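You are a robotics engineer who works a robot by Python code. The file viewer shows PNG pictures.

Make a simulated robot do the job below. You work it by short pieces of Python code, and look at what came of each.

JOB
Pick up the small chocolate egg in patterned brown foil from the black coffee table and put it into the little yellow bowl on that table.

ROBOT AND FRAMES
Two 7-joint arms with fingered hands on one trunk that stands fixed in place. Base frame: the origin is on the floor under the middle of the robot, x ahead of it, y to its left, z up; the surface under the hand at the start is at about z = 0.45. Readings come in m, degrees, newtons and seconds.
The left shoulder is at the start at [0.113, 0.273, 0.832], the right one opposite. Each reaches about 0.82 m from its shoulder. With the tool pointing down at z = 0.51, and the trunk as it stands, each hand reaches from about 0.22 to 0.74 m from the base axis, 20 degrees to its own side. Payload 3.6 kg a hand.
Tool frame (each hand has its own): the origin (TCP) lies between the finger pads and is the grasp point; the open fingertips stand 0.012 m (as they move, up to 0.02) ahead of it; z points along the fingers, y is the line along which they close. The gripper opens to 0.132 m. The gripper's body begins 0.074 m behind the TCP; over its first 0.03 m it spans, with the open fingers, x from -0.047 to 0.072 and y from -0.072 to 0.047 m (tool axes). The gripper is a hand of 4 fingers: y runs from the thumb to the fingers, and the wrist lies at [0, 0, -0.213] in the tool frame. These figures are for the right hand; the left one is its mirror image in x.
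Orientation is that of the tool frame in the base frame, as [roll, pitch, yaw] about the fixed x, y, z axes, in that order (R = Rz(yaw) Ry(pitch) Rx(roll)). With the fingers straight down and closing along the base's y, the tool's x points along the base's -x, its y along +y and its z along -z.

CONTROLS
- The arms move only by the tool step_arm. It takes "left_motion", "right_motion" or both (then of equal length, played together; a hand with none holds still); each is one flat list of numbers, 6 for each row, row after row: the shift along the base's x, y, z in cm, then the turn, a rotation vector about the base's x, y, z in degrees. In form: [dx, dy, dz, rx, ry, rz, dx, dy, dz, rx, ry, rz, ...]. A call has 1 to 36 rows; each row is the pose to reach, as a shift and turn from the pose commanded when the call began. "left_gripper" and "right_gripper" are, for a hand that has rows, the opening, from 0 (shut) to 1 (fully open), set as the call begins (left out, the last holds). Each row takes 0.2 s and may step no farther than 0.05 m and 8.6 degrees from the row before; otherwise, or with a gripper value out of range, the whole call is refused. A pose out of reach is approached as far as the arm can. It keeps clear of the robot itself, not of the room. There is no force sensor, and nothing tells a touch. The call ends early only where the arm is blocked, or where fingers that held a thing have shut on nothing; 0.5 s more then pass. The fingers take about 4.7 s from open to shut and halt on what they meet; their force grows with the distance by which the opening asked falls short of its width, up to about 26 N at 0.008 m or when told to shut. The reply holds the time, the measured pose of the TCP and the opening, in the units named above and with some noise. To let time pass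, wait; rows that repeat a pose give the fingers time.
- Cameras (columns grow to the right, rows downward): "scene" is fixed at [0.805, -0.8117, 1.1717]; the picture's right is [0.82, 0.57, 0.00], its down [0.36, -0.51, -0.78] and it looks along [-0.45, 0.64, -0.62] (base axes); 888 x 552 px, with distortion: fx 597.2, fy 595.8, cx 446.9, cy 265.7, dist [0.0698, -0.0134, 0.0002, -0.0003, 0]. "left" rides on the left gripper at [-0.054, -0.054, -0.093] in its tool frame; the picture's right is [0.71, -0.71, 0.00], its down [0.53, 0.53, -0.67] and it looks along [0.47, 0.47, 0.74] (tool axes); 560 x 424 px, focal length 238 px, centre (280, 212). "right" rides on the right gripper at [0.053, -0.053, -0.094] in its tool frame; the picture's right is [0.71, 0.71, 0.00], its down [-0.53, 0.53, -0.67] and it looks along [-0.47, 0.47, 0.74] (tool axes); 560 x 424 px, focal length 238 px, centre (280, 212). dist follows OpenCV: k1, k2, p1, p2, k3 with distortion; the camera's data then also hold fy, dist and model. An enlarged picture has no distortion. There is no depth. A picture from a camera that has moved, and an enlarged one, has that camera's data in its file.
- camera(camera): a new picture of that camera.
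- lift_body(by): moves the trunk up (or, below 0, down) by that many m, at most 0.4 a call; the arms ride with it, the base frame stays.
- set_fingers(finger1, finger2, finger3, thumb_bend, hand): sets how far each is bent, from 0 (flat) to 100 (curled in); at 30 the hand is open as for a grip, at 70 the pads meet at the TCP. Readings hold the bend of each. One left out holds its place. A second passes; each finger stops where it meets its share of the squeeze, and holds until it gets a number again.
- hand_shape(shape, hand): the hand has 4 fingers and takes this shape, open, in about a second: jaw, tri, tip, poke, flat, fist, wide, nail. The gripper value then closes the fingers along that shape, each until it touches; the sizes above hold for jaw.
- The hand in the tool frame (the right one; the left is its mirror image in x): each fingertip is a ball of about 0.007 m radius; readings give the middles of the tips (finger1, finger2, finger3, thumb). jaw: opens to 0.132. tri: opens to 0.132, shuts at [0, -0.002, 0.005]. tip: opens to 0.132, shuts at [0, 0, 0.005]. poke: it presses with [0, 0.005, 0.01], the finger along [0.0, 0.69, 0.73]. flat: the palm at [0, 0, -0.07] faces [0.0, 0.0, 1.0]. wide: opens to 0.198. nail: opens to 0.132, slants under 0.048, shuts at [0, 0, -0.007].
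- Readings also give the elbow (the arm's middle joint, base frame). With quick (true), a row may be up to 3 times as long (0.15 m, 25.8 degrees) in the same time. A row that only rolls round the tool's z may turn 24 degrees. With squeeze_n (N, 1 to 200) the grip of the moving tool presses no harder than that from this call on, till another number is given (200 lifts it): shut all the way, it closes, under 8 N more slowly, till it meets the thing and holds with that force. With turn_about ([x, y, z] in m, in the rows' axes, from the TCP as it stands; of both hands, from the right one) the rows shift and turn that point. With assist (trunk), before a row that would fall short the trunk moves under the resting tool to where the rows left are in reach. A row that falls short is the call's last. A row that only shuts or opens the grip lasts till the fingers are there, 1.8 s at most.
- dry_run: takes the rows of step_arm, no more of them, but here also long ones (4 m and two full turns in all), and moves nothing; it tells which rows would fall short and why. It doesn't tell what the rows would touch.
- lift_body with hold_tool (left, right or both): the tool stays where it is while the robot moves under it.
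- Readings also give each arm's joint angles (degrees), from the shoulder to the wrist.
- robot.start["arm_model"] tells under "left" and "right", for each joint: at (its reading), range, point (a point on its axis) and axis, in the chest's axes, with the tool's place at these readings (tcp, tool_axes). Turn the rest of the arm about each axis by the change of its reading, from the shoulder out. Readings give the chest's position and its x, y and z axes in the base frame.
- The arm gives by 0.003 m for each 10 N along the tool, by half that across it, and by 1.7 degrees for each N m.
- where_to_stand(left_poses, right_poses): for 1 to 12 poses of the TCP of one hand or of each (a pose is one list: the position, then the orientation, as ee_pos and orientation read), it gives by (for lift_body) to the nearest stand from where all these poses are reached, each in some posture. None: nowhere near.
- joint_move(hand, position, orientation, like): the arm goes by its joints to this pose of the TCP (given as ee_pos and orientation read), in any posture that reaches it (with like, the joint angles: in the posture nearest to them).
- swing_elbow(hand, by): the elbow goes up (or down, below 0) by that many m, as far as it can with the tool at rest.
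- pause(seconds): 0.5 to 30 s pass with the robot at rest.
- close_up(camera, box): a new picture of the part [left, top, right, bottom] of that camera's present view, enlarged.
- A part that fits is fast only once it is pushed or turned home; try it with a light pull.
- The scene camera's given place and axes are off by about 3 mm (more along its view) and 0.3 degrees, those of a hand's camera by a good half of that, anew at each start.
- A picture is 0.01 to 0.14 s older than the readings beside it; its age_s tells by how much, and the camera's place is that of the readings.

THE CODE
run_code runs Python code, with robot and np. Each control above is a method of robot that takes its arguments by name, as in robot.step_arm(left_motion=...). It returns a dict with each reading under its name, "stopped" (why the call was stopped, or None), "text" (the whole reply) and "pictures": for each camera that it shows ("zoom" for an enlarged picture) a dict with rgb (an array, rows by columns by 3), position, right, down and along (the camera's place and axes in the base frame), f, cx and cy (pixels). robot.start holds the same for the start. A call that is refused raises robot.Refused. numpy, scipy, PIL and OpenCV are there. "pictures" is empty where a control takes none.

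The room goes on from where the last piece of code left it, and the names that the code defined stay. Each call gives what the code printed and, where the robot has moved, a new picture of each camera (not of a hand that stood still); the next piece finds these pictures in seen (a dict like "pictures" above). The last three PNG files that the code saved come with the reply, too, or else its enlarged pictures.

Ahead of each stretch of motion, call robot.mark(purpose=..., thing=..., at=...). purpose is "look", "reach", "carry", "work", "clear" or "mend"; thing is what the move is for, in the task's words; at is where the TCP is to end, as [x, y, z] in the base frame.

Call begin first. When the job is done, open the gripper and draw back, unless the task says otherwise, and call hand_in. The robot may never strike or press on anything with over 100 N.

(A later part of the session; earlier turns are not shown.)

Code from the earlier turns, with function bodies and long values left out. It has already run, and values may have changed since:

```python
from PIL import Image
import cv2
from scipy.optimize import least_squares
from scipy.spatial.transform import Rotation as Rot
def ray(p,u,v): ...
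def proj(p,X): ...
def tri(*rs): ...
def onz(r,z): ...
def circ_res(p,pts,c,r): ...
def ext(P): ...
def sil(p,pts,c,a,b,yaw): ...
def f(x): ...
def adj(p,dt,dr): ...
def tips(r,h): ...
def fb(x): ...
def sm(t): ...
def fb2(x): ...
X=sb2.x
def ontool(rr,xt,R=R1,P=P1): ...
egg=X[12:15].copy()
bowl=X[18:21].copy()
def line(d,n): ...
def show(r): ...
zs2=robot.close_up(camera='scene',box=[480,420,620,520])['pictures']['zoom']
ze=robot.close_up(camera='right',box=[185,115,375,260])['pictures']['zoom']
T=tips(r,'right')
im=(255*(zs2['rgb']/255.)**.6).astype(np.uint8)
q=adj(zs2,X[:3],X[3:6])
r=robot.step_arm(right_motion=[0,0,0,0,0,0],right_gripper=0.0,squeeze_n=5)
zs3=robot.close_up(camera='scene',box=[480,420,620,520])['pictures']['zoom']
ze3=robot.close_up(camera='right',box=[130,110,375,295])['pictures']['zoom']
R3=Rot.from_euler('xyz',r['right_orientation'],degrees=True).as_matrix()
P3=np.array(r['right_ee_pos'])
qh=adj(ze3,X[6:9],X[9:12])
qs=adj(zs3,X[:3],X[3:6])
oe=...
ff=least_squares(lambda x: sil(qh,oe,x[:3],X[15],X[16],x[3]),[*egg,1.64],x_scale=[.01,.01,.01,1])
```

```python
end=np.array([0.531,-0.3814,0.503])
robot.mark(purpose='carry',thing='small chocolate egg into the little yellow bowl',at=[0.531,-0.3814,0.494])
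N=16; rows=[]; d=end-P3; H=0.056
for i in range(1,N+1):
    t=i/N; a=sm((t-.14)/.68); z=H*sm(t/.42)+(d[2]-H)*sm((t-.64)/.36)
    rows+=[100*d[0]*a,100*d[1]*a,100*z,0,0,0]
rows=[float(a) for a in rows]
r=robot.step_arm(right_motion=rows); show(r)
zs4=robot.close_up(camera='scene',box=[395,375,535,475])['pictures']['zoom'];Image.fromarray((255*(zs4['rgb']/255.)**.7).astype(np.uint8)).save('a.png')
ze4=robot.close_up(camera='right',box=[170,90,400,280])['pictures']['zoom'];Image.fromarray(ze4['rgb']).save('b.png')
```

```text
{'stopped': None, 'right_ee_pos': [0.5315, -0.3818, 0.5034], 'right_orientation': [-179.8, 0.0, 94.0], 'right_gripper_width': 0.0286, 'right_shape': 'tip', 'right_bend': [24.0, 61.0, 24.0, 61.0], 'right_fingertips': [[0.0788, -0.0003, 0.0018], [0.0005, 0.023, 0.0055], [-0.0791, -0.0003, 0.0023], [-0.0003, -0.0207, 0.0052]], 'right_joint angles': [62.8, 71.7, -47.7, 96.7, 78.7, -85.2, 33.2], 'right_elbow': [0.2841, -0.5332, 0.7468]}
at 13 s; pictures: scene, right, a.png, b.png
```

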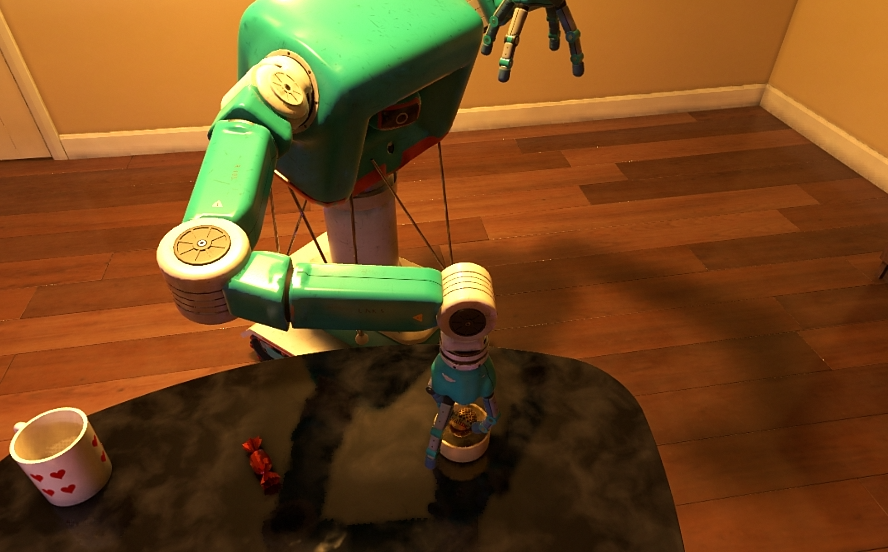

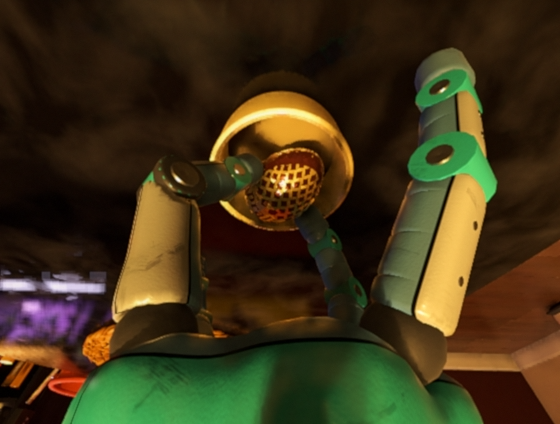

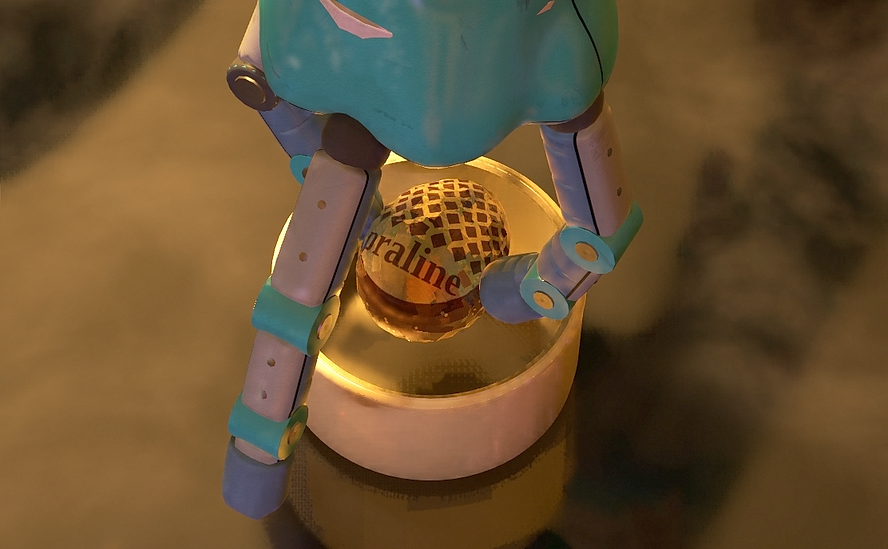

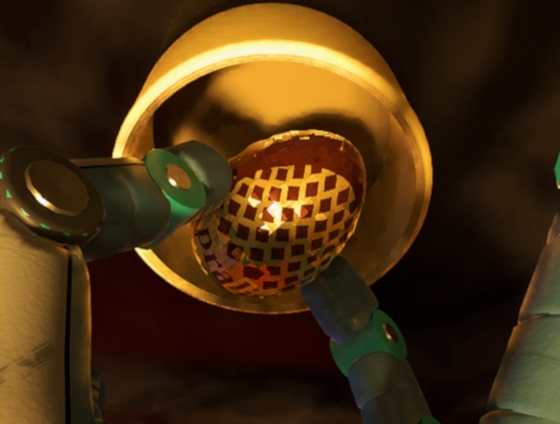

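```python
r4=r; P4=np.array(r['right_ee_pos'])
qh=adj(ze4,X[6:9],X[9:12])
pts=[(113,152),(140,93),(200,51),(270,40),(340,56),(400,96),(432,175),(415,240),(380,280),(270,313),(200,299),(150,266)]
ff=least_squares(lambda x:[np.linalg.norm(onz(ray(qh,*uv),x[2])-x)-X[21] for uv in pts],bowl); print(ff.x,ff.x-P4,ff.fun.round(4))
```

```text
[ 0.53025962 -0.38156744  0.48658712] [-0.00124038  0.00023256 -0.01681288] [-0.0001  0.0006  0.0005 -0.0001 -0.0006 -0.0003 -0.0002  0.0002  0.0007
 -0.0002 -0.0002 -0.0003]
at 13 s; pictures: none, as the robot has not moved
```

```python
rel=np.array([0.5300,-0.3818,0.4905])
robot.mark(purpose='carry',thing='small chocolate egg into the little yellow bowl',at=rel.tolist())
r=robot.step_arm(right_motion=line(rel-P4,3)); show(r)
robot.mark(purpose='clear',thing='small chocolate egg in the little yellow bowl',at=rel.tolist())
r=robot.step_arm(right_motion=[0,0,0,0,0,0],right_gripper=0.28); show(r)
zs5=robot.close_up(camera='scene',box=[395,375,535,475])['pictures']['zoom'];Image.fromarray((255*(zs5['rgb']/255.)**.7).astype(np.uint8)).save('a.png')
ze5=robot.close_up(camera='right',box=[170,90,400,280])['pictures']['zoom'];Image.fromarray(ze5['rgb']).save('b.png')
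```

```text
{'stopped': None, 'right_ee_pos': [0.5304, -0.3807, 0.4907], 'right_orientation': [-179.9, 0.1, 93.9], 'right_gripper_width': 0.0286, 'right_shape': 'tip', 'right_bend': [24.0, 61.0, 24.0, 61.0], 'right_fingertips': [[0.0788, -0.0003, 0.0018], [0.0005, 0.023, 0.0055], [-0.0791, -0.0003, 0.0023], [-0.0003, -0.0207, 0.0052]], 'right_joint angles': [61.9, 70.8, -48.2, 95.9, 77.5, -83.9, 33.0], 'right_elbow': [0.2858, -0.5279, 0.7453]}
{'stopped': None, 'right_ee_pos': [0.5291, -0.3819, 0.4915], 'right_orientation': [-179.9, 0.1, 94.0], 'right_gripper_width': 0.0346, 'right_shape': 'tip', 'right_bend': [13.0, 59.0, 13.0, 59.0], 'right_fingertips': [[0.0905, -0.0003, -0.0048], [0.0004, 0.0246, 0.0056], [-0.0897, -0.0002, -0.0048], [0.0007, -0.025, 0.0053]], 'right_joint angles': [61.8, 70.9, -48.1, 96.2, 77.6, -83.9, 33.2], 'right_elbow': [0.284, -0.5319, 0.7424]}
at 15 s; pictures: scene, right, a.png, b.png
```

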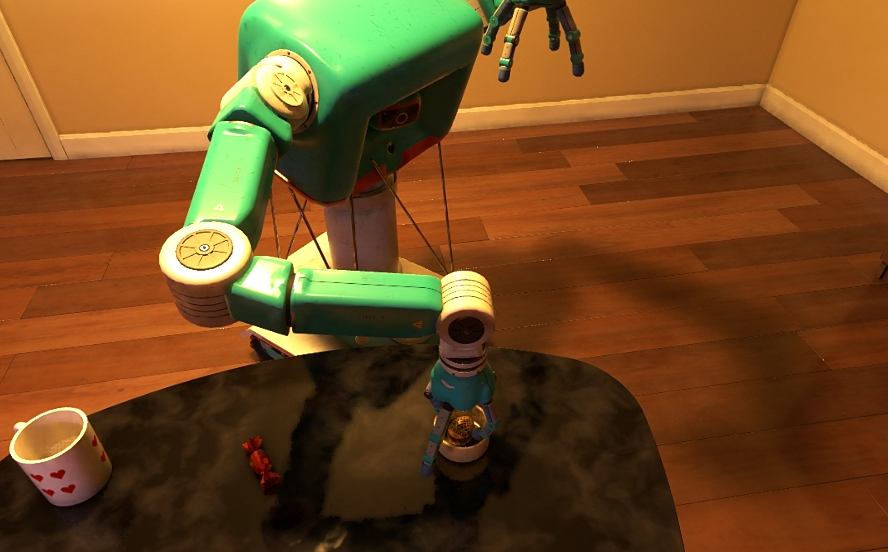

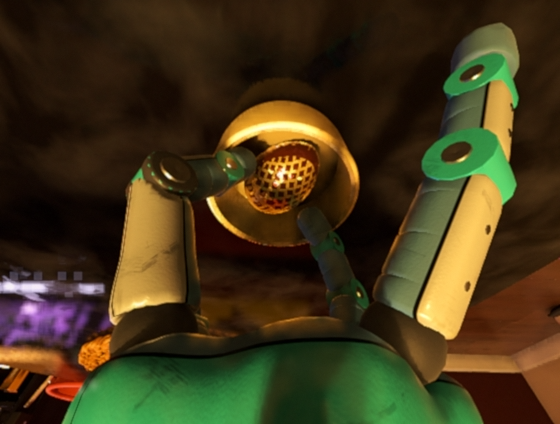

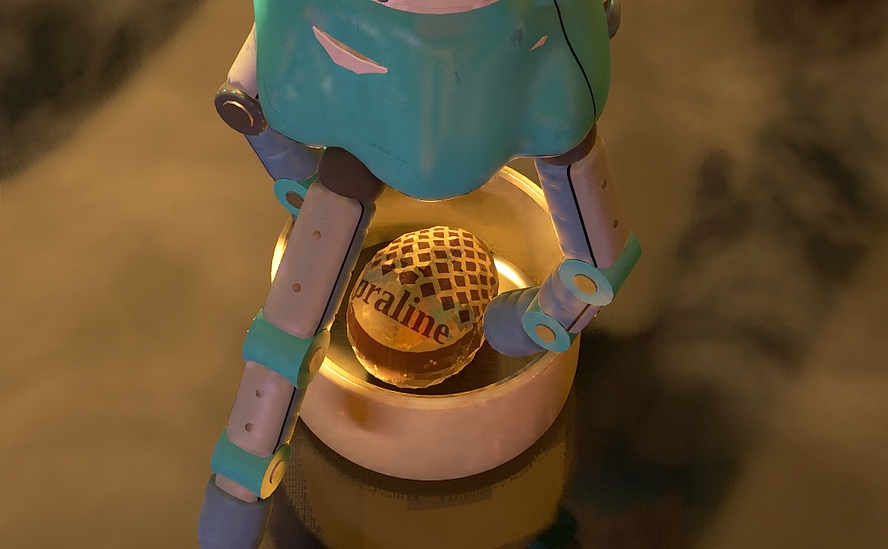

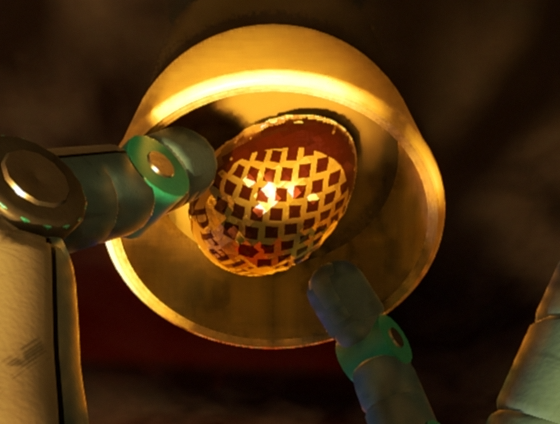

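```python
robot.mark(purpose='clear',thing='small chocolate egg in the little yellow bowl',at=[0.53,-0.382,0.65])
r=robot.step_arm(right_motion=line([0,0,.03],3))
r=robot.step_arm(right_motion=line([0,0,.13],10),right_gripper=1.0); show(r)
zs6=robot.close_up(camera='scene',box=[420,385,580,505])['pictures']['zoom'];Image.fromarray(zs6['rgb']).save('a.png')
```

```text
{'stopped': None, 'right_ee_pos': [0.5291, -0.3816, 0.6511], 'right_orientation': [-179.9, 0.0, 94.0], 'right_gripper_width': 0.1316, 'right_shape': 'tip', 'right_bend': [10.0, 30.0, 6.0, 30.0], 'right_fingertips': [[0.0905, -0.0002, -0.005], [0.0, 0.073, 0.0046], [-0.0958, 0.0002, -0.0087], [-0.0003, -0.0732, 0.005]], 'right_joint angles': [75.4, 78.0, -41.5, 99.5, 90.4, -100.7, 34.9], 'right_elbow': [0.2901, -0.5365, 0.8135]}
at 19 s; pictures: scene, right, a.png
```

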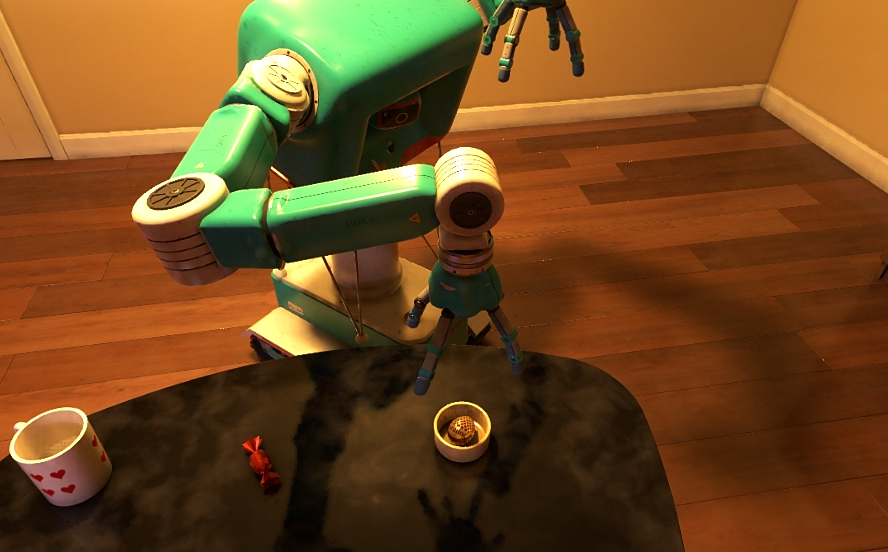

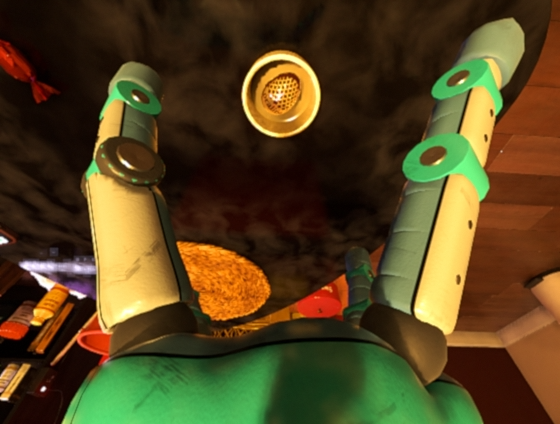

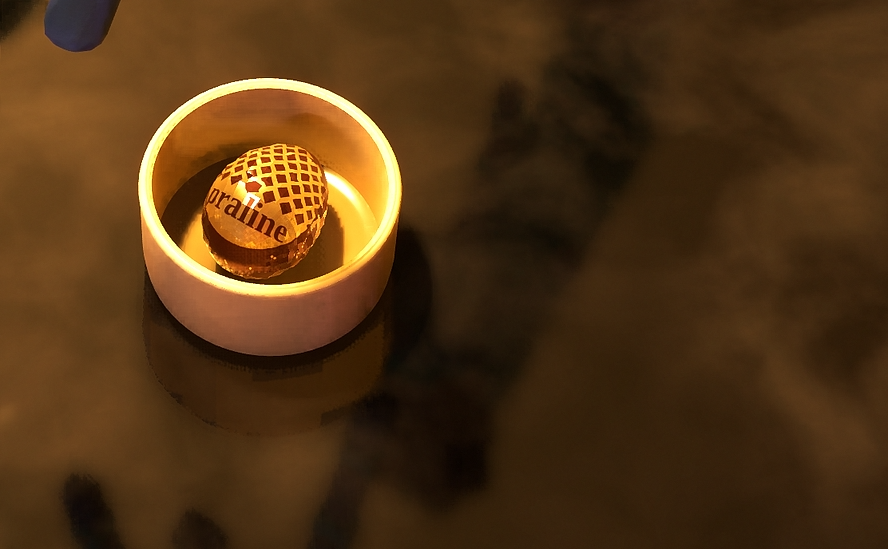

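Request:
hand_in()

```text
Handed in.
```

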